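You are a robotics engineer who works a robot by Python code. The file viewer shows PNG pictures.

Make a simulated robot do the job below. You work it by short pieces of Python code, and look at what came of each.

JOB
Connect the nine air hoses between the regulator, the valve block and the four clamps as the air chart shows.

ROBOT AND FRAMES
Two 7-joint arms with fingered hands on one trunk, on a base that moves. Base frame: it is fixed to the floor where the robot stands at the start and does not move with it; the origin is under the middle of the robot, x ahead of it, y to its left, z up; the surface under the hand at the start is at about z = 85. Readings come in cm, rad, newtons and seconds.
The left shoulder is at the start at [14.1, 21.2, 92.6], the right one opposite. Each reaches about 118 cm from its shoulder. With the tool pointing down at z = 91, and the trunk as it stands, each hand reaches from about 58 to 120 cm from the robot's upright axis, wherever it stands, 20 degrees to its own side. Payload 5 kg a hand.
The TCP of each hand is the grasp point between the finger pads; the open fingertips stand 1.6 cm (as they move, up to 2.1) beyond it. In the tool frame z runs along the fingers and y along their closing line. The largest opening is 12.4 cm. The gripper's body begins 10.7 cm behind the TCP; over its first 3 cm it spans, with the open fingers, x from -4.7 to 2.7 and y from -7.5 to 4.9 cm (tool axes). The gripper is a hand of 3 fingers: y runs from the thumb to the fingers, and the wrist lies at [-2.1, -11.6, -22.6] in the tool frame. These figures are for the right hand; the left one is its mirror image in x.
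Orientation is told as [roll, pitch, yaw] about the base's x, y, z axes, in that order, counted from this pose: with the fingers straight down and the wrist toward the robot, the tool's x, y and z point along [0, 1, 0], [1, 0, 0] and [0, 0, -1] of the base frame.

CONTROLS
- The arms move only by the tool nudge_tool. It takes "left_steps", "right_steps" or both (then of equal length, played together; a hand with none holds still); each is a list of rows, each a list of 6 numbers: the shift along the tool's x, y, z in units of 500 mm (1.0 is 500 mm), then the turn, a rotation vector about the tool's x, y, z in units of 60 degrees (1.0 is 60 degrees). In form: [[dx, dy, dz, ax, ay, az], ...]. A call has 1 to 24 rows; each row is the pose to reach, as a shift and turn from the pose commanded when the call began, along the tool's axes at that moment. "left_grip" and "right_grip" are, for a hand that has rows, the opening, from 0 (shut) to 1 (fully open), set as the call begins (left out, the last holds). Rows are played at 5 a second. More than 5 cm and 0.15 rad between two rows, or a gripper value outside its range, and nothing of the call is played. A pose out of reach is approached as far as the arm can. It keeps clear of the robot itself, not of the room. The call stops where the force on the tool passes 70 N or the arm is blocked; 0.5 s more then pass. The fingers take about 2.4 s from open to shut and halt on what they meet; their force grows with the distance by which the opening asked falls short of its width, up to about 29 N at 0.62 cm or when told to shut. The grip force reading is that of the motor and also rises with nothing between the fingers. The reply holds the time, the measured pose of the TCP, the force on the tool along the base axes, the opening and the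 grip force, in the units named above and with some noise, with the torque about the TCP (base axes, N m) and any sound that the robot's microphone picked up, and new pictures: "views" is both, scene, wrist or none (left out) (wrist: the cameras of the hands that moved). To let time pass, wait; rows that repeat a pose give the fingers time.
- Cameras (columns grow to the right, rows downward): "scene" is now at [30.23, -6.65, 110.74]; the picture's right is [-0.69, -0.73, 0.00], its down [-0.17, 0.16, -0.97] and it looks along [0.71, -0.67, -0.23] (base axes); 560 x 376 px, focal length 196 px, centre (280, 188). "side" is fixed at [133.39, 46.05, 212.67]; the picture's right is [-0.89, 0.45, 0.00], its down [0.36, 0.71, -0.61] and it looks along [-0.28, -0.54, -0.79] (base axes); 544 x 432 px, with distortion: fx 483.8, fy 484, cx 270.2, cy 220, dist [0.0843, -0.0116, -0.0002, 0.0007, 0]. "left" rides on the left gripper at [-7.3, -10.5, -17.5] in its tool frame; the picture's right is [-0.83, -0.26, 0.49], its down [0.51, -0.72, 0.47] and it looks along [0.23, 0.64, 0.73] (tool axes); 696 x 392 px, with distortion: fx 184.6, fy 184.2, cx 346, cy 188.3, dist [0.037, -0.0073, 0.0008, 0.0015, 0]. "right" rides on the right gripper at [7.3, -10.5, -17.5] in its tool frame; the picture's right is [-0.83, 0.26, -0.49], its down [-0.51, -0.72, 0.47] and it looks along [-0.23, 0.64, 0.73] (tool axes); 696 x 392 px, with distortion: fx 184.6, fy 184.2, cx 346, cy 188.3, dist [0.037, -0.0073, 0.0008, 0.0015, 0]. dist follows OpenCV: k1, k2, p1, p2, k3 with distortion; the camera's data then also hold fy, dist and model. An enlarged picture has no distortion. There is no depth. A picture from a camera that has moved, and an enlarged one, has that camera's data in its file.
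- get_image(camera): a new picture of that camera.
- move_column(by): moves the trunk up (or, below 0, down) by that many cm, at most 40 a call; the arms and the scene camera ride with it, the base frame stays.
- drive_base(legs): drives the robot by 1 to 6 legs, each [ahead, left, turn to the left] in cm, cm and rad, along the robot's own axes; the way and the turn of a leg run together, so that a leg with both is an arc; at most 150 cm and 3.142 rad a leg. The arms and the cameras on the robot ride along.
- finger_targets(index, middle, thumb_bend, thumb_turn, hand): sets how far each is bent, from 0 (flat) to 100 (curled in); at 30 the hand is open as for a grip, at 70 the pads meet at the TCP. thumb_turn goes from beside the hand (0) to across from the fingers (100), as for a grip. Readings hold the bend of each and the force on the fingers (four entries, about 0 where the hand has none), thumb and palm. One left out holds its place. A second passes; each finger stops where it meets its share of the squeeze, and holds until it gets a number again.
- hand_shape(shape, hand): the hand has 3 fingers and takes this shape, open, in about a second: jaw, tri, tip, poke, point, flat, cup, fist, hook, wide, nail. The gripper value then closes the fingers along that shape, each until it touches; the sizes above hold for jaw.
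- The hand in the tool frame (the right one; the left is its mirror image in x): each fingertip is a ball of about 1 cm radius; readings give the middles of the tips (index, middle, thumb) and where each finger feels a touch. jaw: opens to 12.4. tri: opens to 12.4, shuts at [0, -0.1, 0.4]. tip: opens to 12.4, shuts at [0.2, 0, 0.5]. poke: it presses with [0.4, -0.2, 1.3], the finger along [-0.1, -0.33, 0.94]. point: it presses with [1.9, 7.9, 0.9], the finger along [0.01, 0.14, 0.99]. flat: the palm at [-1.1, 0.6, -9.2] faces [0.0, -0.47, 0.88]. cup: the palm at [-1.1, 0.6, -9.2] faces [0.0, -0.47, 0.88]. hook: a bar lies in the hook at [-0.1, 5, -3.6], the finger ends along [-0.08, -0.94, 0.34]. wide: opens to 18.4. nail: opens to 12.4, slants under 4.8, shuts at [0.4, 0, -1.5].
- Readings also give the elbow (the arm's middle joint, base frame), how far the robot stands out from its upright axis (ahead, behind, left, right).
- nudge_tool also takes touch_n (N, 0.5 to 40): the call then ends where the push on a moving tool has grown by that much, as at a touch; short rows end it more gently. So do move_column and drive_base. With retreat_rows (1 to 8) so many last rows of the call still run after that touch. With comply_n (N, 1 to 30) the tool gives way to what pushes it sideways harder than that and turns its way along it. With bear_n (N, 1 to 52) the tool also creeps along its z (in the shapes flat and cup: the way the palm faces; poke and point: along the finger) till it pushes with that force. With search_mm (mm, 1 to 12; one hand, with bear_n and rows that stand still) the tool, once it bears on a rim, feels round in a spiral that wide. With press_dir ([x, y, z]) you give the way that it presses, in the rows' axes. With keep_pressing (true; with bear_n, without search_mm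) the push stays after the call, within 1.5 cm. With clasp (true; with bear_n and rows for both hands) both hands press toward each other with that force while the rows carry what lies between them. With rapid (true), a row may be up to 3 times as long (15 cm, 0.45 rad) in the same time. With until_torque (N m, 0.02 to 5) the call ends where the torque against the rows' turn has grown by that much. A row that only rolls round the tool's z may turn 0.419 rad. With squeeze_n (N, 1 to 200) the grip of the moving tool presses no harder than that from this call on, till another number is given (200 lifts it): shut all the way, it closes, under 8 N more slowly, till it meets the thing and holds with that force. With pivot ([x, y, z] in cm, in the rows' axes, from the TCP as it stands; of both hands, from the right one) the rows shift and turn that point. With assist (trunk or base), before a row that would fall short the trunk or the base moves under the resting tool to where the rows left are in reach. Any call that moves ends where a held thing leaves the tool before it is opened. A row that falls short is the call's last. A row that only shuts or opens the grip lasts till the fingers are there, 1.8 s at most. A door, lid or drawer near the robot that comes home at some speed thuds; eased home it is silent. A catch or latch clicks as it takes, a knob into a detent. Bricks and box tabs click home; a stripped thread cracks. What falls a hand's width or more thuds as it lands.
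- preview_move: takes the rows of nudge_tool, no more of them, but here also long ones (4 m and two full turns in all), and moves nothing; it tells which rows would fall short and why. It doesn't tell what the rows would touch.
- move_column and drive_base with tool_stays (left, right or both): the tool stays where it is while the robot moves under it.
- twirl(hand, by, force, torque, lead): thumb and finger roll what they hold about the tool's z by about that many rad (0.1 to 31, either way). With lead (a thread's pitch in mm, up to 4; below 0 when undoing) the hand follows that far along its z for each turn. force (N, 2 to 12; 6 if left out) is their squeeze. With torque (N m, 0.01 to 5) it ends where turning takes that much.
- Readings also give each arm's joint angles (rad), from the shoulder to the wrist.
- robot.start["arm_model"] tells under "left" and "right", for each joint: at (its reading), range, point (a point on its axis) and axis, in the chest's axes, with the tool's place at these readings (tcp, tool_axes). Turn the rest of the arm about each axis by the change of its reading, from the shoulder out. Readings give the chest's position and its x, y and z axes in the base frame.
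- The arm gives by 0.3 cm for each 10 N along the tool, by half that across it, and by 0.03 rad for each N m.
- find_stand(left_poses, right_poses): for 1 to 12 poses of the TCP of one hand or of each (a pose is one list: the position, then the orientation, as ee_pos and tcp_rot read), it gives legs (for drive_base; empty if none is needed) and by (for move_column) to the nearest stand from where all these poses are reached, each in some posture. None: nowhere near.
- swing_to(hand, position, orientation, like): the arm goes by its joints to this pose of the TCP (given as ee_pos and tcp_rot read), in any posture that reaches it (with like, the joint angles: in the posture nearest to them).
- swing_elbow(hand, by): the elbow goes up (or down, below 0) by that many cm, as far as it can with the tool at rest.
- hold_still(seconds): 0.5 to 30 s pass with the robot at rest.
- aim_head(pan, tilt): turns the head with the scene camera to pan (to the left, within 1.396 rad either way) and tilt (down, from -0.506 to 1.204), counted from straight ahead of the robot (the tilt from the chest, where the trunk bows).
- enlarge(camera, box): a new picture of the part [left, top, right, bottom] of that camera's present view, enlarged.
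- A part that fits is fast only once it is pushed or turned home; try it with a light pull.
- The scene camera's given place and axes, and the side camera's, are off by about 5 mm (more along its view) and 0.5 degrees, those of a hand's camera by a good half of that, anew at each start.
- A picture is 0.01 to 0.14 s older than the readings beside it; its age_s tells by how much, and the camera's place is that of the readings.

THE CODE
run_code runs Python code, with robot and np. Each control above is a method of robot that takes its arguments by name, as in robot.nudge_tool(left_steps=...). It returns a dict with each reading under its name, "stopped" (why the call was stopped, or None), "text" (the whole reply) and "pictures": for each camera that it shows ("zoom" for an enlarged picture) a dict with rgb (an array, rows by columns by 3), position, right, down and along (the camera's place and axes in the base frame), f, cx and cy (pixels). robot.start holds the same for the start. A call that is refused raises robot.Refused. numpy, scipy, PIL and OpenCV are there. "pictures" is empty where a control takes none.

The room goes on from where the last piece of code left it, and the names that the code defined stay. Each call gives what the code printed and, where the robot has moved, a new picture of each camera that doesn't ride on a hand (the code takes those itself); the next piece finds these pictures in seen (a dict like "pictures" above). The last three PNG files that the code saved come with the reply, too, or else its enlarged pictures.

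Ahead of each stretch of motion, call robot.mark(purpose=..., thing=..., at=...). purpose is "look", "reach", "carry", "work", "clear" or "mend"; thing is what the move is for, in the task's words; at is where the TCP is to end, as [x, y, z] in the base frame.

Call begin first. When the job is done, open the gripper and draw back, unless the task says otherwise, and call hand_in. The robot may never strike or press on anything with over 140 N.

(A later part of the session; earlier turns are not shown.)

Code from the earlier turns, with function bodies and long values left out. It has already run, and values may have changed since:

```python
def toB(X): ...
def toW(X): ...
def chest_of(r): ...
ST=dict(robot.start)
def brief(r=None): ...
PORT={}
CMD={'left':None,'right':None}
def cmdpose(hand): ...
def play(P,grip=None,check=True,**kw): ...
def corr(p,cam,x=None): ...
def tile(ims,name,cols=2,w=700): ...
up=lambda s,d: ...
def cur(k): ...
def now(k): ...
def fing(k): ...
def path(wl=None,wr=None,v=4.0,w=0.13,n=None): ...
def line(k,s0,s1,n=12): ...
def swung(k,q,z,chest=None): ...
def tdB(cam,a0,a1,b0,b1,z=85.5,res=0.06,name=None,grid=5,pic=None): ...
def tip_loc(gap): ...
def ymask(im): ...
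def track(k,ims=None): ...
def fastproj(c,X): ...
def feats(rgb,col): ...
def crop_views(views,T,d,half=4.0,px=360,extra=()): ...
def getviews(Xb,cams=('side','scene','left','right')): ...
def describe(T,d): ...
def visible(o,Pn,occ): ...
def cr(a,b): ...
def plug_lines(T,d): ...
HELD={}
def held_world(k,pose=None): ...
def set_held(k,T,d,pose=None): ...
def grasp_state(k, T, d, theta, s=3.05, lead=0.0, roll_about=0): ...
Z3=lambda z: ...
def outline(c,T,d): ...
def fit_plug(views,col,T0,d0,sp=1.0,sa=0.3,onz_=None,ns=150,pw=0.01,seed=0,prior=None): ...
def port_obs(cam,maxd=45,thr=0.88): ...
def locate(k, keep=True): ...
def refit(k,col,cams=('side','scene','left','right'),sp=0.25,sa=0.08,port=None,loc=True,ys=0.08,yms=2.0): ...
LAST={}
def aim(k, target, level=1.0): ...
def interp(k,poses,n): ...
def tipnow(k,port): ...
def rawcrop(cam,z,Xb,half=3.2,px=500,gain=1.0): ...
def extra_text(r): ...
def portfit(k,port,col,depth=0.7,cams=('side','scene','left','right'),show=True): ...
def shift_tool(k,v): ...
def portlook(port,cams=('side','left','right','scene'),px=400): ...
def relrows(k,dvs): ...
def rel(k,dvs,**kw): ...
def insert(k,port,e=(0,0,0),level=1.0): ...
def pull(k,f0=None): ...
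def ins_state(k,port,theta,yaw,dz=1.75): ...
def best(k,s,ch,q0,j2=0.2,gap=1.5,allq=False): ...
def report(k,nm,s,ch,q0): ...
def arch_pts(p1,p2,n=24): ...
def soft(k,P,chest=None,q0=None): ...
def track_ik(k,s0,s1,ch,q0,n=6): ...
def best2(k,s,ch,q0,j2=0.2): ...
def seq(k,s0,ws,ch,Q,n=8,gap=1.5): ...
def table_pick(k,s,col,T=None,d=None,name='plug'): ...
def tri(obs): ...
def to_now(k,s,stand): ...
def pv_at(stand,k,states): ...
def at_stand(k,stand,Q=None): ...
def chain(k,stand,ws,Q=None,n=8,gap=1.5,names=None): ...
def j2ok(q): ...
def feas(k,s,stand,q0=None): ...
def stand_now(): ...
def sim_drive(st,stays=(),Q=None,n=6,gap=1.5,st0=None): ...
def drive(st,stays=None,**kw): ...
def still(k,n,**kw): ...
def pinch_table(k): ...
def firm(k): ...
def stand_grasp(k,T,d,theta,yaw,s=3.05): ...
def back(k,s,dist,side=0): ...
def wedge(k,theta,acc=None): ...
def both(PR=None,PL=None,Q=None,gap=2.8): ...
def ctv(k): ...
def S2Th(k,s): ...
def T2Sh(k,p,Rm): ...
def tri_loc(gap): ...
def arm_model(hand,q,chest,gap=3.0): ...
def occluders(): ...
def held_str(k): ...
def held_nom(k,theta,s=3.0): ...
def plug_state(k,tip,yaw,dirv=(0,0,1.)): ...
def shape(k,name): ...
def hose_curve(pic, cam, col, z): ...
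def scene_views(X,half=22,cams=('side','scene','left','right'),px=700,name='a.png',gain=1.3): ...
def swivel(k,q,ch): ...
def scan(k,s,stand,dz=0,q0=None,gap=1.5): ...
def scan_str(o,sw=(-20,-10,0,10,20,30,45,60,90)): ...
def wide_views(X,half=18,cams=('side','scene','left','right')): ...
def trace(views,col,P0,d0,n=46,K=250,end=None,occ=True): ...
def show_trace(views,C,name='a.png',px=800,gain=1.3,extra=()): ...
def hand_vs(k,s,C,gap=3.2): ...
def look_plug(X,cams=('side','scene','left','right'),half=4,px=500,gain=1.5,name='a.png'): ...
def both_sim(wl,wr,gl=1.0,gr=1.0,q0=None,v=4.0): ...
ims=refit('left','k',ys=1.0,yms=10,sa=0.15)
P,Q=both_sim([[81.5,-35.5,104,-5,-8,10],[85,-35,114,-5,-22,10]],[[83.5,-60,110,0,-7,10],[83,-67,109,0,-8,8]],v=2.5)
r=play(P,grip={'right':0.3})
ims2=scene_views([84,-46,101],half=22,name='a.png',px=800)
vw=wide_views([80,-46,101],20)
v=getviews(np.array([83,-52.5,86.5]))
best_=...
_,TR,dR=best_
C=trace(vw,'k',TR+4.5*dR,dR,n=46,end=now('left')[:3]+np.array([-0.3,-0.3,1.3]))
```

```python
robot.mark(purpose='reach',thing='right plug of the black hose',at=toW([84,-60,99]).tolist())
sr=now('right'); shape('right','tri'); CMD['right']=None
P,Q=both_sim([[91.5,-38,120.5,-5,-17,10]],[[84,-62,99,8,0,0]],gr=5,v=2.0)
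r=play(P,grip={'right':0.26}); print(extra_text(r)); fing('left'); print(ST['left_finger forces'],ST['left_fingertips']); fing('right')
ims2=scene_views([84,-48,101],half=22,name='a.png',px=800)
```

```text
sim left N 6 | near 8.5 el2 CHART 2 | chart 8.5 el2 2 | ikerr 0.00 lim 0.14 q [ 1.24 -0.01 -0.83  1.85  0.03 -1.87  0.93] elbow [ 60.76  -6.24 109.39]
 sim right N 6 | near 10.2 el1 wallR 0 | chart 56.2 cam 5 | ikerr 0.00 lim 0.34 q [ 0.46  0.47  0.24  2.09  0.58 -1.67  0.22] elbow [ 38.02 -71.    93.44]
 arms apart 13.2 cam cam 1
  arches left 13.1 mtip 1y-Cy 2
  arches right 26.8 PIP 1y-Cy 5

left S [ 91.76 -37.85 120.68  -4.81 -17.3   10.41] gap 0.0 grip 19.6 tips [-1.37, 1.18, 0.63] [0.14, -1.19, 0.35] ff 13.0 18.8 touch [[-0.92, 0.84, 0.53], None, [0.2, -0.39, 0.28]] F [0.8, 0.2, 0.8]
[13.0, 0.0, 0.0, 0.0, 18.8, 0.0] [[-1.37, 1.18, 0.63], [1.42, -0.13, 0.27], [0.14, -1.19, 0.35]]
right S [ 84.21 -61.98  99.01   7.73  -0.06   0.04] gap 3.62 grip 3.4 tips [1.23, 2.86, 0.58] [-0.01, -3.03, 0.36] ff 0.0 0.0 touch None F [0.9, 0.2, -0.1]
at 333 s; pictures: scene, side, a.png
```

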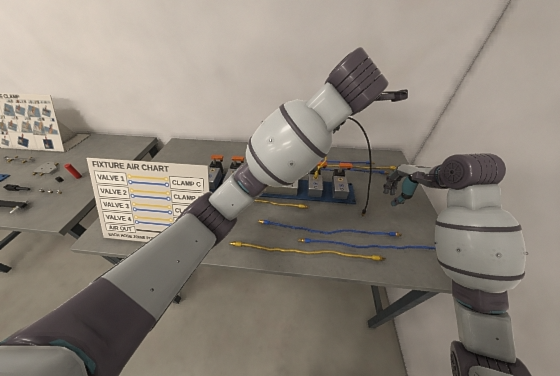

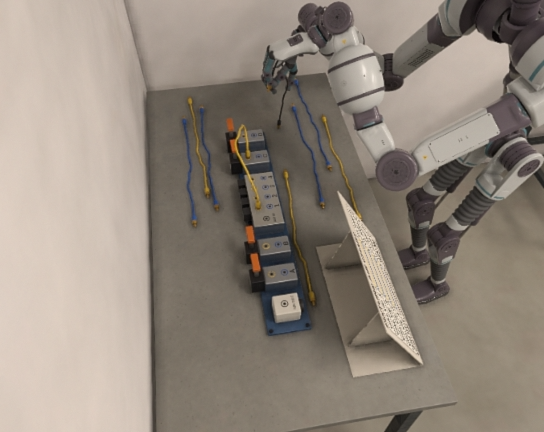

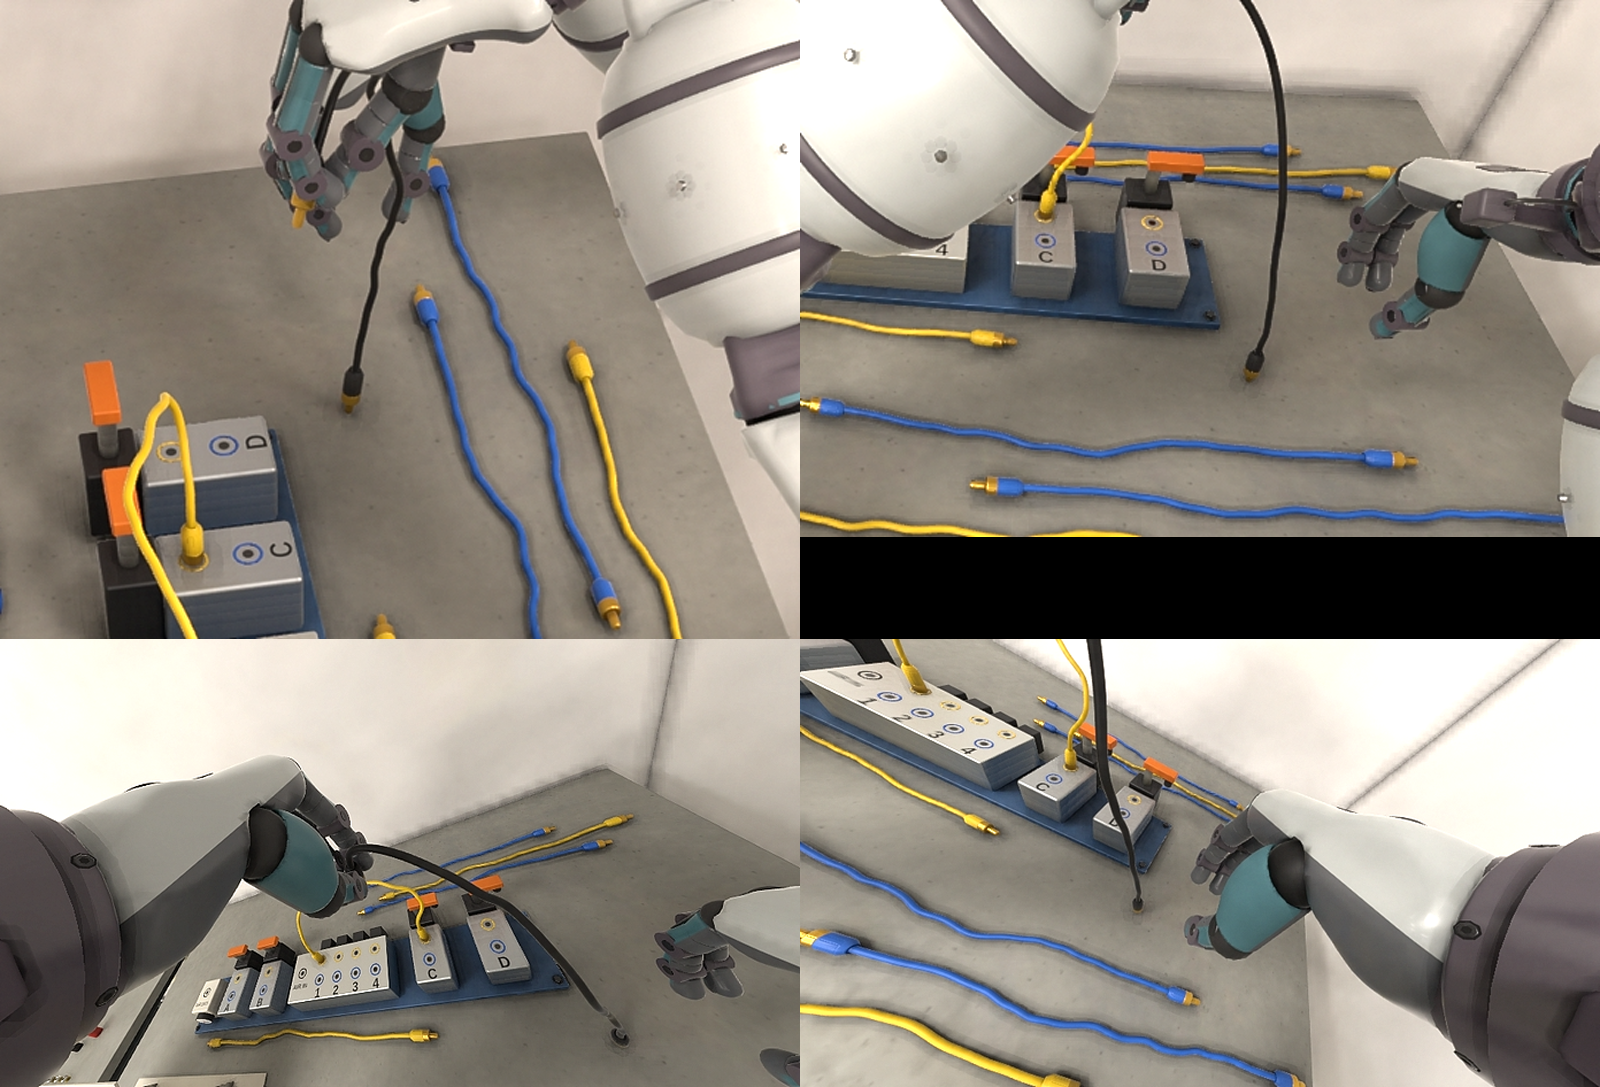

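```python
def fit_standing(col,T0,d0,k=None,cams=('side','scene','left','right'),sp=0.6,sa=0.2,z0=85.05,show='b.png'):
    dx={}
    for h_ in ('left','right'):
        if h_ in cams: pose,dx[h_]=locate(h_,keep=False); dx[h_+'cmd']=toB(pose[0]-cmdpose(h_)[0])
    occ=occluders(); v=[]; d0=np.array(d0,float)/np.linalg.norm(d0); T0=np.array(T0,float)
    for cam,z in getviews(T0+2*d0,cams):
        if cam in dx: z['position']=z['position']+dx[cam]
        c=corr(z,cam); Pn,Nn,vis=outline(c,toW(T0),toW(d0))
        if (vis*visible(c['position'],Pn,occ)).mean()>0.15: v.append((cam,z))
    T,d,sc=fit_plug(v,col,T0,d0,sp=sp,sa=sa,prior=(lambda T,d:((T[2]-z0)/0.08)**2) if z0 else None); print(describe(T,d),'|',sc)
    if show: tile(crop_views(v,T,d,px=400),show,cols=4,w=400)
    return T,d,dx.get((k or 'x')+'cmd')
TR,dR,oR=fit_standing('k',[85.5,-56.5,85],[-0.2,0.1,0.97],k='right')
vw=wide_views([84,-52,99],16); C=trace(vw,'k',TR+4.5*dR,dR,n=30); print(np.round(C[::3],1))
for th in (78,84):
    for yaw in (-25,-10,5):
        g=stand_grasp('right',TR,dR,th,yaw,s=3.2); print(th,yaw,np.round(g,1),hand_vs('right',g,C[2:]),hand_vs('right',back('right',g,3.5,1.5),C[1:]))
```

```text
left ports [] shift [0. 0. 0.] | vs cmd [0.06 0.17 0.25]
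right ports ['Dy', 'Cb'] shift [ 0.02 -0.15 -0.02] | vs cmd [ 0.12 -0.07  0.01]
tip [ 85.68 -56.84  84.95] dir [-0.08  0.14  0.99] elev 80.7 az 118.8 | side 0.31/0.75 scene 0.26/0.72 left 0.02/0.62 right 0.25/0.62
[[ 85.3 -56.2  89.4]
 [ 85.  -56.   92.4]
 [ 84.8 -55.4  95.3]
 [ 84.6 -54.5  98.1]
 [ 84.6 -53.8 101.1]
 [ 84.2 -53.1 103.9]
 [ 83.7 -52.2 106.8]
 [ 83.8 -51.5 109.7]
 [ 84.3 -50.8 112.5]
 [ 84.5 -49.9 115.4]
 [ 85.1 -49.1 118.2]]
78 -25 [ 85.4 -56.4  88.1   6.4  -7.4 -24.3] (0.5, 'palm2') (1.2, 'tip')
78 -10 [ 85.4 -56.4  88.1   4.7  -5.8  -9.3] (0.5, 'palm2') (1.2, 'tip')
78 5 [ 85.4 -56.4  88.1   3.5  -3.7   5.6] (0.6, 'palm1') (1.2, 'tip')
84 -25 [ 85.4 -56.4  88.1   0.4  -7.4 -24.3] (-0.7, 'palm2') (1.1, 'tip')
84 -10 [ 85.4 -56.4  88.1  -1.3  -5.8  -9.3] (-0.7, 'palm2') (1.1, 'tip')
84 5 [ 85.4 -56.4  88.1  -2.5  -3.7   5.6] (-0.6, 'palm2') (1.1, 'tip')
at 333 s; pictures: b.png
```

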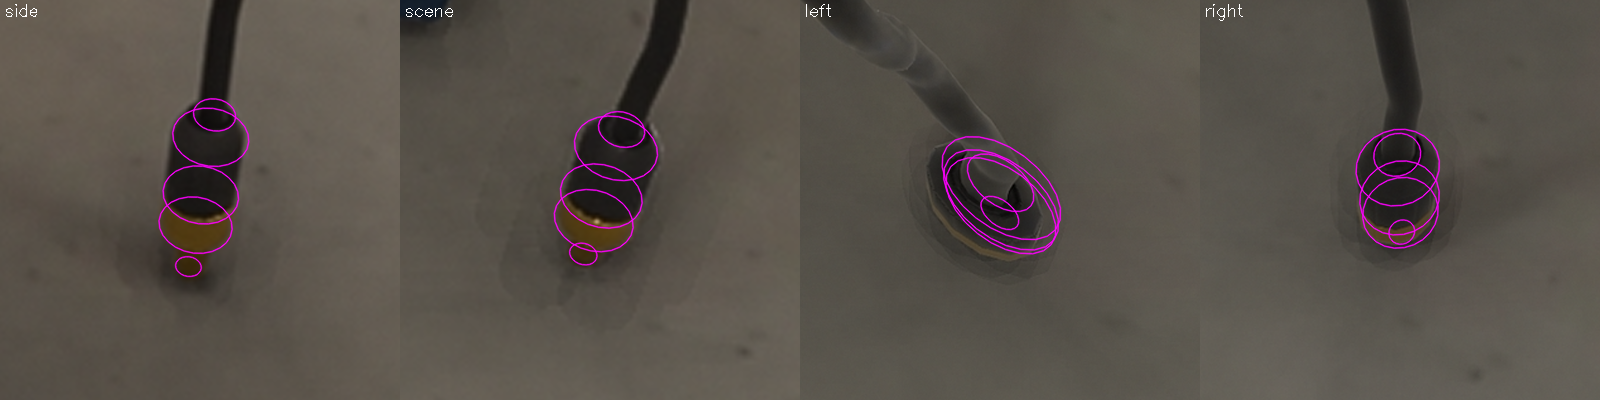

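```python
gR=stand_grasp('right',np.r_[TR[:2],85.0]-oR,dR,79,-22,s=3.25)
P,Q=both_sim(None,[back('right',gR,3.5,1.5),gR],gr=3.2,v=2.0)
robot.mark(purpose='reach',thing='right plug of the black hose',at=S2Th('right',gR)[0].tolist())
r=play(P); fing('right')
def check_close(k,col,theta,s=3.25,cams=('side','scene','left','right'),tol=(0.35,0.6)):
    held_nom(k,theta,s); ims=refit(k,col,cams=cams,ys=1.0,yms=10)
    t,dt=HELD[k]; c=ctv(k); s_=(c-t)@dt; off=t+s_*dt-c
    ok=abs(off[0])<tol[0] and abs(off[1])<tol[1] and 2.85<s_<3.65
    if ok:
        r=still(k,2,**{k+'_grip':0.0},squeeze_n=7); fing(k); print(ST[k+'_finger forces'],ST[k+'_fingertips'])
    else: print('NOT CLOSED')
    return ok,ims
ok,ims=check_close('right','k',79)
tile(ims+look_plug(TR+2.5*dR,name=None,px=360),'a.png',cols=4,w=400)
```

```text
sim right N 8 | near 2.4 mtip table 7 | chart 43.8 cam 7 | ikerr 0.00 lim 0.35 q [ 0.32  0.27  0.05  2.09 -0.02 -1.43  0.53] elbow [ 31.79 -61.99  88.36]
 arms apart 16.1 cam wr2 1
  arches right 21.7 PIP 1y-Cy 7
right S [ 85.42 -56.25  88.22   5.04  -7.05 -20.98] gap 3.29 grip 0.0 tips [1.27, 2.59, 0.59] [0.04, -2.69, 0.37] ff 0.0 0.0 touch None F [-0.2, 0.3, -0.3]
right ports ['Dy', 'Db', 'Cb', '4y'] shift [ 0.08 -0.08 -0.11] | vs cmd [ 0.17  0.01 -0.14]
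right tip [ 85.64 -56.8   84.88] dir [-0.05  0.11  0.99] elev 82.7 az 115.2 | side 0.32/0.75 scene 0.01/0.23 left 0.02/0.62 right 0.39/0.69
   in hand: theta 79.9 yawmis 1.7 pinch at 3.21 offset [-0.12  0.04 -0.02] | moved [-0.08 -0.04  0.04]
right S [ 85.44 -56.25  88.18   5.04  -7.05 -20.98] gap 0.25 grip 4.8 tips [1.24, 0.97, 0.6] [0.02, -1.51, 0.41] ff 3.7 5.8 touch [[0.59, 0.55, 0.54], [-0.62, 0.49, 0.72], [0.02, -0.56, 0.44]] F [0.22, 0.03, 0.24]
[3.7, 2.3, 0.0, 0.1, 5.8, 0.0] [[1.24, 0.97, 0.6], [-1.19, 0.98, 0.53], [0.02, -1.51, 0.41]]
at 337 s; pictures: scene, side, a.png
```

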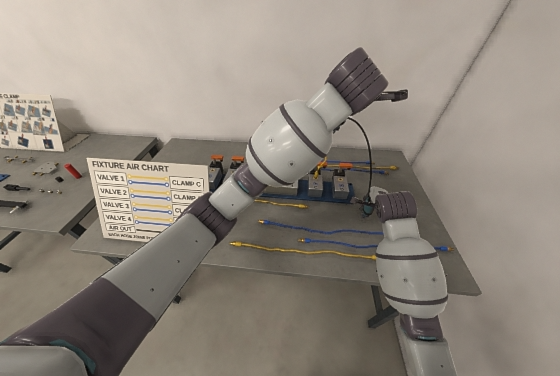

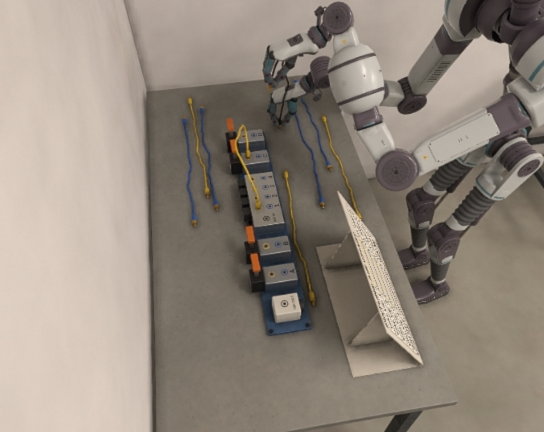

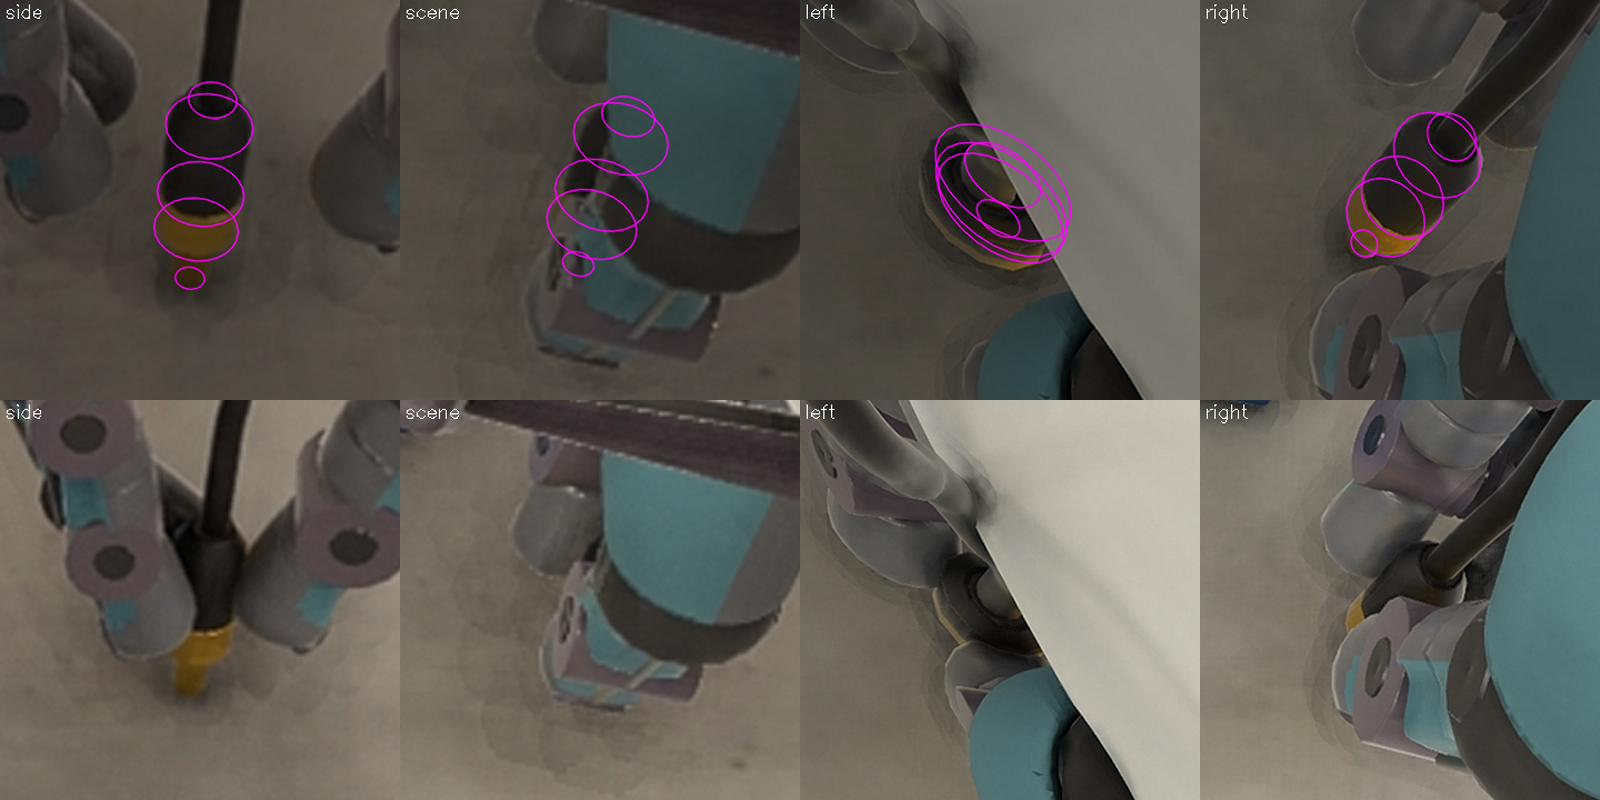

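```python
held_nom('right',80,3.2)
SV=(20,-52,0); SC=(32,-40,50)
print(held_str('left')); print('swivel',[round(swivel(k,np.array(ST[k+'_joint angles']),chest_of(ST))) for k in('left','right')])
L1=[92,-22,110,-8,-10,35]; R1=[87,-44,102,8,-5,-10]
P,Q=both_sim([L1],[R1])
Q2=sim_drive(SV,stays=('left','right'),Q=Q)
hv=plug_state('left',PORT['IN']+Z3(1),60); print(hv)
R2=[90,-32,103,10,-3,0]
qL=chain('left',SV,[up(hv,5),hv,up(hv,-2.3),up(hv,14),[75,-22,112,0,-20,40],[62,-20,108,0,-25,20]],Q=Q2)
qR=chain('right',SV,[R2,[97,-27,116,10,-5,25],[108,-14,114,10,0,60]],Q=Q2)
Q3=sim_drive(SC,stays=('right',),Q={'left':qL,'right':qR},st0=SV)
ho=plug_state('right',PORT['OUT']+Z3(1),95)
qR=chain('right',SC,[[107,5,110,10,0,85],up(ho,6),ho,up(ho,-2.3),up(ho,15)],Q=Q3)
```

```text
in hand: theta 76.7 yawmis -5.2 pinch at 3.09 offset [-0.26 -0.2   0.08]
swivel [38, 17]
 sim left N 6 | near 8.1 fa33 CHART 5 | chart 8.1 fa33 5 | ikerr 0.00 lim 0.05 q [ 1.07  0.15 -0.73  1.89 -0.08 -1.96  1.13] elbow [ 55.01   1.2  102.8 ]
 sim right N 6 | near 3.1 mtip table 0 | chart 36.4 cam 5 | ikerr 0.00 lim 0.25 q [ 0.6   0.21 -0.08  2.17  0.09 -1.75  0.46] elbow [ 44.04 -57.46  91.1 ]
 arms apart 4.7 wr1 cam 5
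  arches left 5.3 imid 1y-Cy 5
  arches right 12.2 PIP 1y-Cy 5
 drive left near 8.6 fa33 CHART | chart 8.6 fa33 | lim 0.06 e 0.0 q [ 0.86  0.58 -0.34  2.07  0.18 -1.82  0.99] el [ 49  -5 102] S [ 92. -22. 110.  -8. -10.  35.]
 drive right near 6.8 el1 table | chart 36.4 cam | lim 0.23 e 0.0 q [ 0.72 -0.1  -0.53  1.97 -0.24 -1.77  0.66] el [ 47 -67  93] S [ 87. -44. 102.   8.  -5. -10.]
 apart 4.7
[ 98.49  -8.72  95.22 -13.33   5.16  60.  ]
   l [ 98  -9 100 -13   5  60] near 4.3 fa14 CHART | chart 4.3 | e0.0 lim0.19 q [ 0.85  0.54 -0.17  1.67  0.18 -1.74  1.18] el [ 49  -7 102]
   l [ 98  -9  95 -13   5  60] near 2.7 mtip valve | chart 3.9 | e0.0 lim0.28 q [ 0.79  0.53 -0.17  1.64  0.16 -1.66  1.2 ] el [ 47  -7 100]
   l [ 98  -9  93 -13   5  60] near 0.4 mtip valve | chart 3.7 | e0.0 lim0.35 q [ 0.77  0.52 -0.18  1.62  0.15 -1.62  1.21] el [47 -8 99]
   l [ 98  -9 109 -13   5  60] near 2.5 mtip valve | chart 3.8 | e0.0 lim0.12 q [ 0.98  0.55 -0.17  1.7   0.21 -1.88  1.14] el [ 53  -6 105]
   l [ 75 -22 112   0 -20  40] near 8.1 fa19 CHART | chart 8.1 | e0.0 lim0.00 q [ 1.64  1.1  -1.49  2.5   0.5  -2.    1.86] el [ 47  10 130]
   l [ 62 -20 108   0 -25  20] near 5.0 tip CHART | chart 5.0 | e21.8 lim0.00 q [ 1.23  1.63 -1.46  2.51  0.02 -1.53  1.74] el [ 24  17 134]
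   r [ 90 -32 103  10  -3   0] near 6.5 el1 table | chart 28.0 | e0.0 lim0.17 q [ 0.83 -0.23 -0.57  1.74 -0.15 -1.67  0.63] el [ 51 -60  97]
   r [ 97 -27 116  10  -5  25] near 7.3 el1 table | chart 28.6 | e0.0 lim0.12 q [ 1.15 -0.29 -0.44  1.48  0.22 -1.62  0.28] el [ 61 -58 108]
   r [108 -14 114  10   0  60] near 16.6 el2 table | chart 28.3 | e3.2 lim0.00 q [ 1.86 -0.4  -1.57  0.17  2.03 -1.03 -0.51] el [ 66 -51 135]
 drive left near 9.5 tip CHART | chart 9.5 tip | lim 0.00 e 0.0 q [ 1.23  1.63 -1.46  2.51  0.02 -1.53  1.74] el [-18   7 134] S [ 24.6  29.2 104.7   9.3 -29.   82.8]
 drive right near 0.9 mtip armB | chart 18.7 el1 | lim 0.00 e 39.1 q [ 1.65  0.28 -2.27  0.03  2.86 -1.9  -0.74] el [ 88 -23 123] S [105.7  -0.8  99.6  49.8  25.9 107. ]
 apart 28.5
   r [107   5 110  10   0  85] near 1.6 mtip armB | chart 16.7 | e19.3 lim0.00 q [ 1.74  0.16 -2.23  0.03  2.86 -1.64 -0.92] el [ 85 -18 127]
   r [ 99  22 101  10   0  95] near 5.1 mtip reg | chart 10.1 | e18.6 lim0.00 q [ 1.69  0.   -2.23  0.03  2.86 -1.36 -0.94] el [ 78 -13 125]
   r [99 22 95 10  0 95] near 0.4 ttip reg | chart 7.6 | e10.7 lim0.00 q [ 1.62  0.01 -2.21  0.03  2.86 -1.28 -0.98] el [ 78 -14 122]
   r [99 22 93 10  0 95] near 0.0 ttip reg | chart 6.9 | e9.7 lim0.00 q [ 1.6   0.01 -2.2   0.03  2.86 -1.25 -1.  ] el [ 78 -14 121]
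   r [ 99  22 110  10   0  95] near 0.3 ttip reg | chart 7.6 | e11.3 lim0.00 q [ 1.79 -0.   -2.26  0.03  2.86 -1.45 -0.88] el [ 79 -13 129]
at 337 s; pictures: none, as the robot has not moved
```

```python
print(ST['left_joint angles'],ST['right_joint angles'])
SV=(25,-54,22); SC=(32,-40,50)
L1=[92,-24,111,-8,-14,30]; R1=[89,-48,102,8,-5,0]
P,Q=both_sim([L1],[R1])
Q2=sim_drive(SV,stays=('left','right'),Q=Q)
hv=plug_state('left',PORT['IN']+Z3(1),75); print(hv)
print(scan_str(scan('left',hv,SV),sw=(0,10,20,30,45)))
R2=[91,-35,103,10,-3,10]
qL=chain('left',SV,[up(hv,5),hv,up(hv,-2.3),up(hv,10),[85,-20,112,-5,-20,50],[72,-27,106,0,-35,30]],Q=Q2)
qR=chain('right',SV,[R2,[95,-30,116,10,-5,25],[107,-17,114,10,0,55]],Q=Q2)
Q3=sim_drive(SC,stays=('right',),Q={'left':qL,'right':qR},st0=SV)
ho=plug_state('right',PORT['OUT']+Z3(1),95)
qR=chain('right',SC,[[107,5,110,10,0,85],up(ho,6),ho,up(ho,-2.3),up(ho,15)],Q=Q3)
```

```text
[1.248, -0.009, -0.833, 1.852, 0.023, -1.869, 0.932] [0.325, 0.271, 0.056, 2.087, -0.01, -1.431, 0.524]
 sim left N 6 | near 8.4 el2 CHART 1 | chart 8.4 el2 1 | ikerr 0.00 lim 0.10 q [ 1.07  0.16 -0.77  1.92 -0.09 -1.9   1.1 ] elbow [ 55.14   1.43 103.02]
 sim right N 6 | near 3.1 mtip table 0 | chart 42.3 cam 4 | ikerr 0.00 lim 0.34 q [ 0.62  0.32 -0.    2.1   0.33 -1.67  0.33] elbow [ 44.66 -62.68  92.66]
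 arms apart 6.7 cam cam 5
  arches left 5.5 DIP 1y-Cy 5
  arches right 13.5 PIP 1y-Cy 5
 drive left near 9.4 fa33 CHART | chart 9.4 fa33 | lim 0.13 e 0.0 q [ 1.02  0.33 -0.65  2.02  0.17 -1.7   0.9 ] el [ 46  -8 102] S [ 92. -24. 111.  -8. -14.  30.]
 drive right near -0.7 el1 table | chart 42.4 cam | lim 0.16 e 0.0 q [ 0.55  0.19 -0.19  2.29 -0.06 -1.85  0.61] el [ 55 -74  90] S [ 89. -48. 102.   8.  -5.   0.]
 apart 6.7
[ 98.41  -8.76  95.22 -13.33   5.16  75.  ]
   0: 11/0.32/-0.1  10: 10/0.31/ 0.0  20:  8/0.29/ 0.1  30:  7/0.29/ 0.2  45:  5/0.31/ 0.4
   l [ 98  -9 100 -13   5  75] near 6.0 ttip plug1y | chart 7.5 | e0.0 lim0.20 q [ 1.04  0.2  -0.46  1.53 -0.   -1.8   1.32] el [ 50 -13 102]
   l [ 98  -9  95 -13   5  75] near 2.6 ttip plug1y | chart 7.2 | e0.0 lim0.22 q [ 0.98  0.2  -0.48  1.49 -0.02 -1.72  1.35] el [ 48 -13 101]
   l [ 98  -9  93 -13   5  75] near 0.4 mtip valve | chart 7.1 | e0.0 lim0.29 q [ 0.96  0.2  -0.48  1.47 -0.02 -1.68  1.36] el [ 47 -14 100]
   l [ 98  -9 105 -13   5  75] near 2.0 mtip valve | chart 7.2 | e0.0 lim0.13 q [ 1.09  0.2  -0.45  1.55  0.01 -1.87  1.3 ] el [ 51 -12 105]
   l [ 85 -20 112  -5 -20  50] near 9.7 fa19 CHART | chart 9.7 | e0.0 lim0.02 q [ 1.01  0.37 -0.75  2.16 -0.13 -1.99  1.09] el [ 45  -7 102]
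   l [ 72 -27 106   0 -35  30] near 15.3 el1 table | chart 17.8 | e0.5 lim0.00 q [ 0.78  0.62 -1.05  2.51 -0.45 -1.77  1.12] el [31 -2 99]
   r [ 91 -35 103  10  -3  10] near -0.9 el1 table | chart 32.9 | e0.0 lim0.16 q [ 0.71  0.08 -0.3   2.08 -0.01 -1.79  0.58] el [ 59 -66  92]
   r [ 95 -30 116  10  -5  25] near 0.4 el2 table | chart 31.7 | e0.0 lim0.14 q [ 1.    0.04 -0.26  1.94  0.21 -1.87  0.4 ] el [ 68 -60 101]
   r [107 -17 114  10   0  55] near 8.8 el2 table | chart 29.2 | e0.0 lim0.18 q [ 1.32 -0.03 -0.26  1.16  0.55 -1.58 -0.11] el [ 75 -54 114]
 drive left near 8.3 tip CHART | chart 8.3 tip | lim 0.00 e 0.0 q [ 0.78  0.62 -1.05  2.51 -0.45 -1.77  1.12] el [13  9 99] S [ 60.9   6.2 105.7   0.4 -34.8  58.1]
 drive right near 5.4 el1 blkD | chart 29.6 tip | lim 0.06 e 0.0 q [ 0.83  0.49  0.29  1.93  0.73 -1.95  0.03] el [ 85 -47 101] S [107. -17. 114.  10.  -0.  55.]
 apart 11.5
   r [107   5 110  10   0  85] near 5.6 el1 blkD | chart 21.3 | e0.0 lim0.08 q [ 1.13  0.35 -0.02  1.38  0.82 -1.76 -0.38] el [ 86 -33 107]
   r [ 99  22 101  10   0  95] near 7.4 ttip armA | chart 8.3 | e0.0 lim0.27 q [ 1.22  0.14 -0.18  1.05  0.76 -1.54 -0.54] el [ 81 -24 109]
   r [99 22 95 10  0 95] near 2.9 mtip reg | chart 7.3 | e0.0 lim0.48 q [ 1.17  0.14 -0.18  1.    0.76 -1.46 -0.59] el [ 80 -24 107]
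   r [99 22 93 10  0 95] near 0.6 mtip reg | chart 7.2 | e0.0 lim0.53 q [ 1.16  0.13 -0.18  0.97  0.76 -1.42 -0.61] el [ 80 -25 107]
   r [ 99  22 110  10   0  95] near 2.8 mtip reg | chart 7.3 | e0.0 lim0.37 q [ 1.31  0.14 -0.17  1.08  0.77 -1.64 -0.47] el [ 83 -22 113]
at 337 s; pictures: none, as the robot has not moved
```

```python
L1=[92,-24,111,-8,-14,30]; R1=[91,-49,108,8,-8,5]
P,Q=both_sim([L1],[[86.5,-55.5,94,6,-7,-18],R1][-1:],v=3.0)
Q2=sim_drive(SV,stays=('left','right'),Q=Q)
robot.mark(purpose='reach',thing='right plug of the black hose',at=ST['right_ee_pos'])
r=still('right',1,right_grip=0.0,squeeze_n=15); fing('right'); print(ST['right_finger forces'],ST['right_fingertips'])
robot.mark(purpose='carry',thing='black hose',at=P['left'][-1][0].tolist())
r=play(P); print(extra_text(r)); brief()
for k in('left','right'): fing(k); print(ST[k+'_finger forces'],ST[k+'_fingertips'])
ims2=scene_views([92,-36,112],half=22,name='a.png',px=800)
```

```text
sim left N 9 | near 8.4 el2 CHART 2 | chart 8.4 el2 2 | ikerr 0.00 lim 0.10 q [ 1.07  0.16 -0.77  1.92 -0.09 -1.9   1.1 ] elbow [ 55.14   1.42 103.02]
 sim right N 9 | near 2.9 mtip table 0 | chart 43.8 cam 0 | ikerr 0.00 lim 0.31 q [ 0.72  0.36  0.02  2.08  0.45 -1.7   0.27] elbow [ 48.61 -64.21  95.38]
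 arms apart 5.8 cam cam 7
  arches left 5.5 DIP 1y-Cy 8
  arches right 14.6 tip 1y-Cy 8
 drive left near 9.4 fa33 CHART | chart 9.4 fa33 | lim 0.13 e 0.0 q [ 1.02  0.33 -0.65  2.02  0.17 -1.7   0.9 ] el [ 46  -8 102] S [ 92. -24. 111.  -8. -14.  30.]
 drive right near -0.6 el2 table | chart 45.8 cam | lim 0.12 e 0.0 q [ 0.66  0.26 -0.15  2.3   0.08 -1.88  0.56] el [ 60 -75  93] S [ 91. -49. 108.   8.  -8.   5.]
 apart 6.0
right S [ 85.44 -56.25  88.17   5.04  -7.05 -20.98] gap 0.22 grip 10.3 tips [1.36, 0.77, 0.48] [-0.01, -1.29, 0.3] ff 5.1 8.7 touch [[0.61, 0.44, 0.43], [-0.72, 0.42, 0.6], [-0.02, -0.49, 0.41]] F [-0.01, -0.26, 0.32]
[5.1, 4.7, 0.0, 0.0, 8.7, 0.0] [[1.36, 0.77, 0.48], [-1.31, 0.82, 0.39], [-0.01, -1.29, 0.3]]

t 339.5 stopped None base [9.38, -33.08, -0.194] chest [10.72, -33.49, 134.76] bow 15.1
  left tcpB [ 91.84 -23.75 111.65] F [-0.1, 0.8, 0.1] gap 0.0 grip 19.9 elbowB [ 55.39   1.76 103.23] q [ 1.07  0.16 -0.77  1.92 -0.1  -1.91  1.1 ]
  right tcpB [ 90.67 -49.08 108.25] F [-0.6, -0.3, -0.1] gap 0.09 grip 10.4 elbowB [ 48.52 -64.1   95.53] q [ 0.71  0.36  0.02  2.08  0.44 -1.7   0.26]
left S [ 92.18 -23.62 111.31  -7.85 -14.32  30.24] gap 0.0 grip 19.9 tips [-1.33, 1.07, 0.56] [0.09, -1.01, 0.28] ff 13.1 20.7 touch [[-0.91, 0.76, 0.45], None, [0.32, -0.33, 0.34]] F [-0.1, 0.8, 0.1]
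[13.1, 0.2, 0.0, 0.0, 20.7, 0.0] [[-1.33, 1.07, 0.56], [1.26, -0.09, 0.29], [0.09, -1.01, 0.28]]
right S [ 90.99 -49.   107.87   7.73  -7.91   5.03] gap 0.09 grip 10.4 tips [1.34, 0.83, 0.62] [-0.01, -1.29, 0.3] ff 7.8 8.8 touch [[0.63, 0.6, 0.4], [-0.74, 0.4, 0.64], [-0.04, -0.5, 0.42]] F [-0.6, -0.3, -0.1]
[7.8, 7.6, 0.1, 0.0, 8.8, 0.0] [[1.34, 0.83, 0.62], [-1.31, 0.82, 0.39], [-0.01, -1.29, 0.3]]
at 339 s; pictures: scene, side, a.png
```

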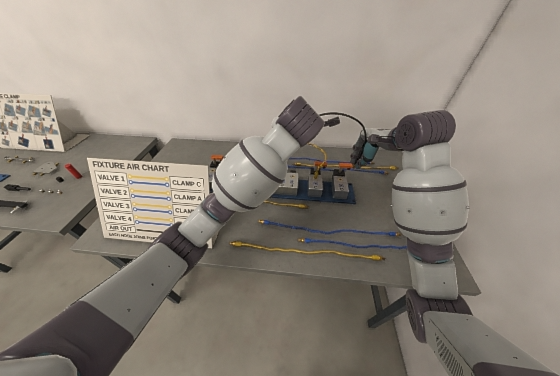

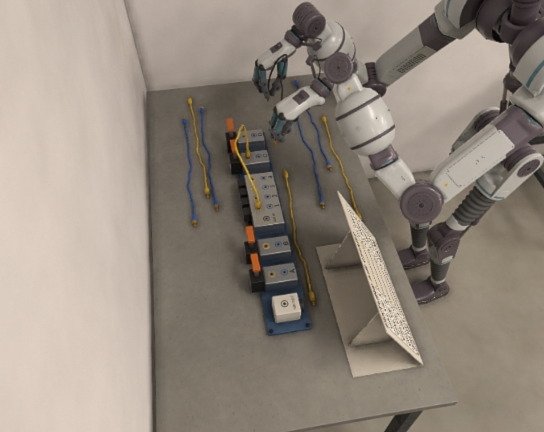

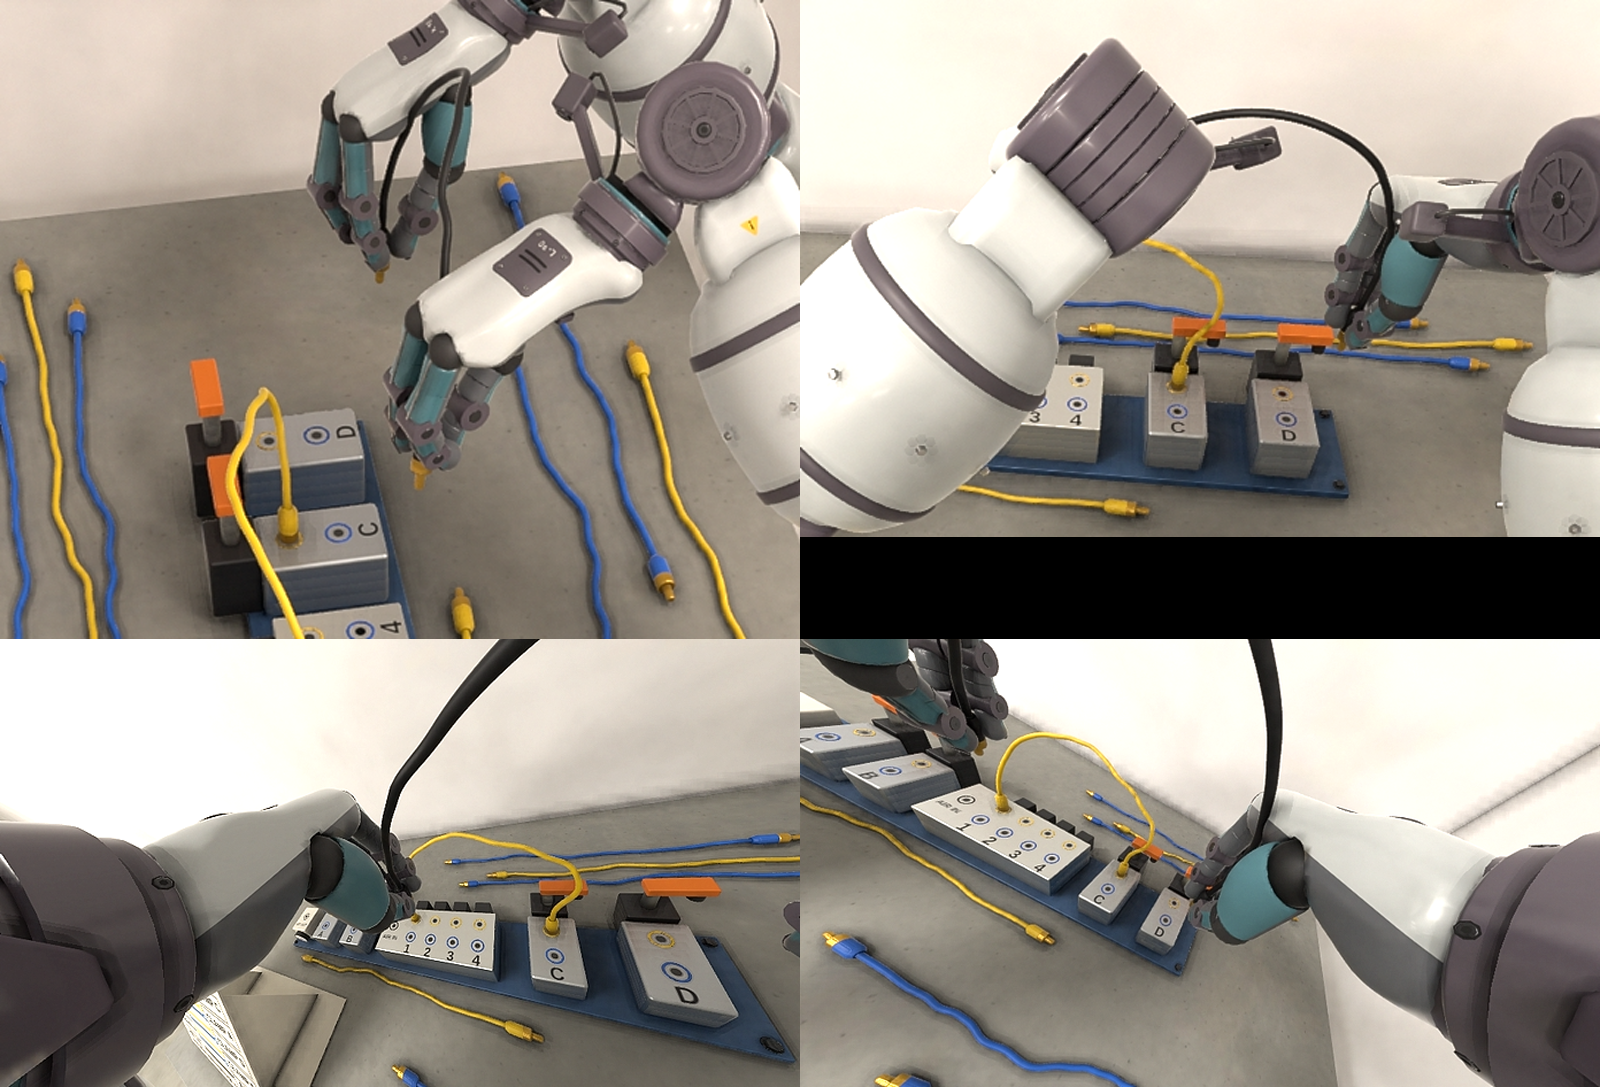

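```python
hv=plug_state('left',PORT['IN']+Z3(1),72); ho=plug_state('right',PORT['OUT']+Z3(1),95)
for SV,SC in (((19,-53,18),(31,-38,48)),((17,-55,22),(30,-36,45))):
    print('==',SV)
    Q2=sim_drive(SV,stays=('left','right'))
    qL=chain('left',SV,[up(hv,5),up(hv,-2.3),up(hv,9),[85,-20,110,-5,-20,50],[70,-26,104,0,-35,30]],Q=Q2)
    qR=chain('right',SV,[[92,-35,108,10,-3,10],[97,-29,116,10,-5,30],[106,-20,115,10,0,50]],Q=Q2)
    Q3=sim_drive(SC,stays=('right',),Q={'left':qL,'right':qR},st0=SV)
    qR=chain('right',SC,[[107,5,110,10,0,85],up(ho,6),up(ho,-2.3)],Q=Q3)
```

```text
== (19, -53, 18)
 drive left near 9.8 fa33 CHART | chart 9.8 fa33 | lim 0.13 e 0.0 q [ 1.06  0.32 -0.64  1.9   0.15 -1.65  0.9 ] el [ 45  -9 104] S [ 92.1 -23.7 111.4  -7.9 -14.3  30.3]
 drive right near 2.7 el2 table | chart 45.7 cam | lim 0.21 e 0.0 q [ 0.75  0.23 -0.18  2.13  0.11 -1.79  0.51] el [ 56 -74  94] S [ 90.9 -49.  108.1   7.7  -8.    5. ]
 apart 6.2
   l [ 98  -9 100 -13   5  72] near 6.0 ttip plug1y | chart 7.5 | e0.0 lim0.28 q [ 1.09  0.21 -0.45  1.39  0.02 -1.72  1.3 ] el [ 48 -13 105]
   l [ 98  -9  93 -13   5  72] near 0.4 mtip valve | chart 7.0 | e0.0 lim0.30 q [ 1.03  0.21 -0.46  1.33 -0.01 -1.61  1.34] el [ 46 -13 102]
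   l [ 98  -9 104 -13   5  72] near 1.8 mtip valve | chart 7.0 | e0.0 lim0.23 q [ 1.14  0.21 -0.44  1.4   0.03 -1.78  1.28] el [ 49 -12 106]
   l [ 85 -20 110  -5 -20  50] near 10.0 fa14 CHART | chart 10.0 | e0.0 lim0.09 q [ 1.01  0.37 -0.73  2.04 -0.16 -1.91  1.11] el [ 42  -8 103]
   l [ 70 -26 104   0 -35  30] near 17.2 mPIP CHART | chart 17.2 | e0.0 lim0.07 q [ 0.75  0.63 -1.    2.44 -0.45 -1.72  1.15] el [27 -1 99]
   r [ 92 -35 108  10  -3  10] near 2.8 el2 table | chart 34.7 | e0.0 lim0.21 q [ 0.89  0.07 -0.31  1.91  0.08 -1.78  0.55] el [ 59 -65  97]
   r [ 97 -29 116  10  -5  30] near 5.3 el2 table | chart 31.7 | e0.0 lim0.23 q [ 1.11  0.04 -0.28  1.67  0.35 -1.71  0.28] el [ 65 -61 105]
   r [106 -20 115  10   0  50] near 13.0 el2 table | chart 30.4 | e0.0 lim0.32 q [ 1.4  -0.04 -0.29  1.01  0.57 -1.51 -0.11] el [ 70 -55 117]
 drive left near 6.6 tip CHART | chart 6.6 tip | lim 0.07 e 0.0 q [ 0.75  0.63 -1.    2.44 -0.45 -1.72  1.15] el [12 11 99] S [ 61.7  10.9 104.    0.  -35.   60. ]
 drive right near 6.4 el1 blkD | chart 30.6 tip | lim 0.05 e 0.0 q [ 0.79  0.53  0.31  1.98  0.76 -1.96  0.1 ] el [ 84 -49 101] S [106. -20. 115.  10.  -0.  50.]
 apart 11.8
   r [107   5 110  10   0  85] near 6.4 el1 blkD | chart 21.4 | e0.0 lim0.08 q [ 1.13  0.36 -0.07  1.37  0.87 -1.74 -0.39] el [ 86 -34 108]
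   r [ 99  22 101  10   0  95] near 7.4 ttip armA | chart 8.3 | e0.0 lim0.29 q [ 1.22  0.15 -0.22  1.05  0.8  -1.53 -0.54] el [ 81 -24 110]
   r [99 22 93 10  0 95] near 0.6 mtip reg | chart 7.1 | e0.0 lim0.49 q [ 1.16  0.14 -0.22  0.97  0.8  -1.42 -0.62] el [ 80 -25 107]
== (17, -55, 22)
 drive left near 10.2 fa33 CHART | chart 10.2 fa33 | lim 0.14 e 0.0 q [ 1.11  0.26 -0.67  1.79  0.16 -1.58  0.87] el [ 42 -11 105] S [ 92.1 -23.7 111.4  -7.9 -14.3  30.3]
 drive right near 3.1 el2 table | chart 45.7 cam | lim 0.22 e 0.0 q [ 0.75  0.25 -0.13  2.1   0.1  -1.78  0.52] el [ 55 -75  95] S [ 90.9 -49.  108.1   7.7  -8.    5. ]
 apart 6.2
   l [ 98  -9 100 -13   5  72] near 6.0 ttip plug1y | chart 8.7 | e0.0 lim0.35 q [ 1.17  0.13 -0.49  1.23  0.02 -1.64  1.28] el [ 47 -15 107]
   l [ 98  -9  93 -13   5  72] near 0.4 mtip valve | chart 8.0 | e0.0 lim0.38 q [ 1.11  0.13 -0.51  1.17  0.   -1.52  1.32] el [ 45 -16 105]
   l [ 98  -9 104 -13   5  72] near 1.8 mtip valve | chart 8.1 | e0.0 lim0.32 q [ 1.21  0.13 -0.48  1.25  0.03 -1.69  1.27] el [ 48 -15 109]
   l [ 85 -20 110  -5 -20  50] near 10.4 ttip plug1y | chart 11.2 | e0.0 lim0.17 q [ 1.05  0.31 -0.76  1.94 -0.14 -1.84  1.1 ] el [ 40 -10 103]
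   l [ 70 -26 104   0 -35  30] near 17.2 mPIP CHART | chart 17.2 | e0.0 lim0.14 q [ 0.78  0.59 -0.99  2.37 -0.4  -1.63  1.13] el [24 -3 99]
   r [ 92 -35 108  10  -3  10] near 3.2 el2 table | chart 34.7 | e0.0 lim0.22 q [ 0.9   0.1  -0.26  1.87  0.08 -1.77  0.55] el [ 58 -65  98]
   r [ 97 -29 116  10  -5  30] near 5.8 el2 table | chart 31.7 | e0.0 lim0.25 q [ 1.12  0.08 -0.24  1.63  0.34 -1.69  0.28] el [ 65 -62 106]
   r [106 -20 115  10   0  50] near 13.7 el2 table | chart 30.4 | e0.0 lim0.34 q [ 1.43  0.   -0.25  0.94  0.56 -1.48 -0.13] el [ 70 -56 119]
 drive left near 3.7 tip CHART | chart 3.7 tip | lim 0.14 e 0.0 q [ 0.78  0.59 -0.99  2.37 -0.4  -1.63  1.13] el [16 14 99] S [ 67.5  11.4 104.    0.  -35.   53. ]
 drive right near 7.6 el1 blkD | chart 30.6 tip | lim 0.06 e 0.0 q [ 0.82  0.52  0.28  1.95  0.77 -1.95  0.07] el [ 82 -49 101] S [106. -20. 115.  10.  -0.  50.]
 apart 11.2
   r [107   5 110  10   0  85] near 7.6 el1 blkD | chart 21.0 | e0.0 lim0.09 q [ 1.15  0.34 -0.09  1.34  0.87 -1.74 -0.42] el [ 85 -33 109]
   r [ 99  22 101  10   0  95] near 7.4 ttip armA | chart 7.9 | e0.0 lim0.29 q [ 1.23  0.12 -0.24  1.03  0.81 -1.54 -0.57] el [ 80 -23 110]
   r [99 22 93 10  0 95] near 0.6 mtip reg | chart 6.6 | e0.0 lim0.48 q [ 1.17  0.12 -0.24  0.95  0.81 -1.43 -0.65] el [ 79 -24 108]
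at 339 s; pictures: none, as the robot has not moved
```

```python
imsL=refit('left','k',ys=0.5,yms=8,sa=0.15,sp=0.3); TLh,dLh,_=LAST['left']
imsL2=look_plug(TLh+2.2*dLh,name=None,px=400,half=3.5,gain=2.0)
imsR=refit('right','k',ys=0.5,yms=8,sa=0.15,sp=0.3); TRh,dRh,_=LAST['right']
imsR2=look_plug(TRh+2.2*dRh,name=None,px=400,half=3.5,gain=2.0)
tile(imsL+[np.zeros((400,400,3),np.uint8)]*(4-len(imsL))+imsL2,'a.png',cols=4,w=450); tile(imsR+[np.zeros((400,400,3),np.uint8)]*(4-len(imsR))+imsR2,'b.png',cols=4,w=450)
```

```text
left ports ['Dy', 'Db', 'Cb', '4y', '4b', '3y', '3b', '2y', '2b', '1b'] shift [ 0.04 -0.09  0.05] | vs cmd [0.09 0.18 0.39]
left tip [ 93.12 -22.89 108.34] dir [-0.26 -0.34  0.9 ] elev 64.7 az -126.7 | side 0.15/0.31 left -0.00/0.43 right 0.19/0.52
   in hand: theta 72.4 yawmis -9.0 pinch at 3.34 offset [-0.27  0.03  0.08] | moved [ 0.31  0.47 -0.06]
right ports ['Dy', 'Db', 'Cb', '4b'] shift [-0.09  0.12  0.06] | vs cmd [-0.14  0.21  0.08]
right tip [ 91.21 -48.99 105.01] dir [-0.07  0.03  1.  ] elev 85.4 az 154.4 | side 0.11/0.55 scene 0.08/0.54 right 0.11/0.46
   in hand: theta 80.2 yawmis 4.0 pinch at 3.09 offset [-0.1   0.12 -0.01] | moved [-0.11 -0.09  0.1 ]
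at 339 s; pictures: a.png, b.png
```

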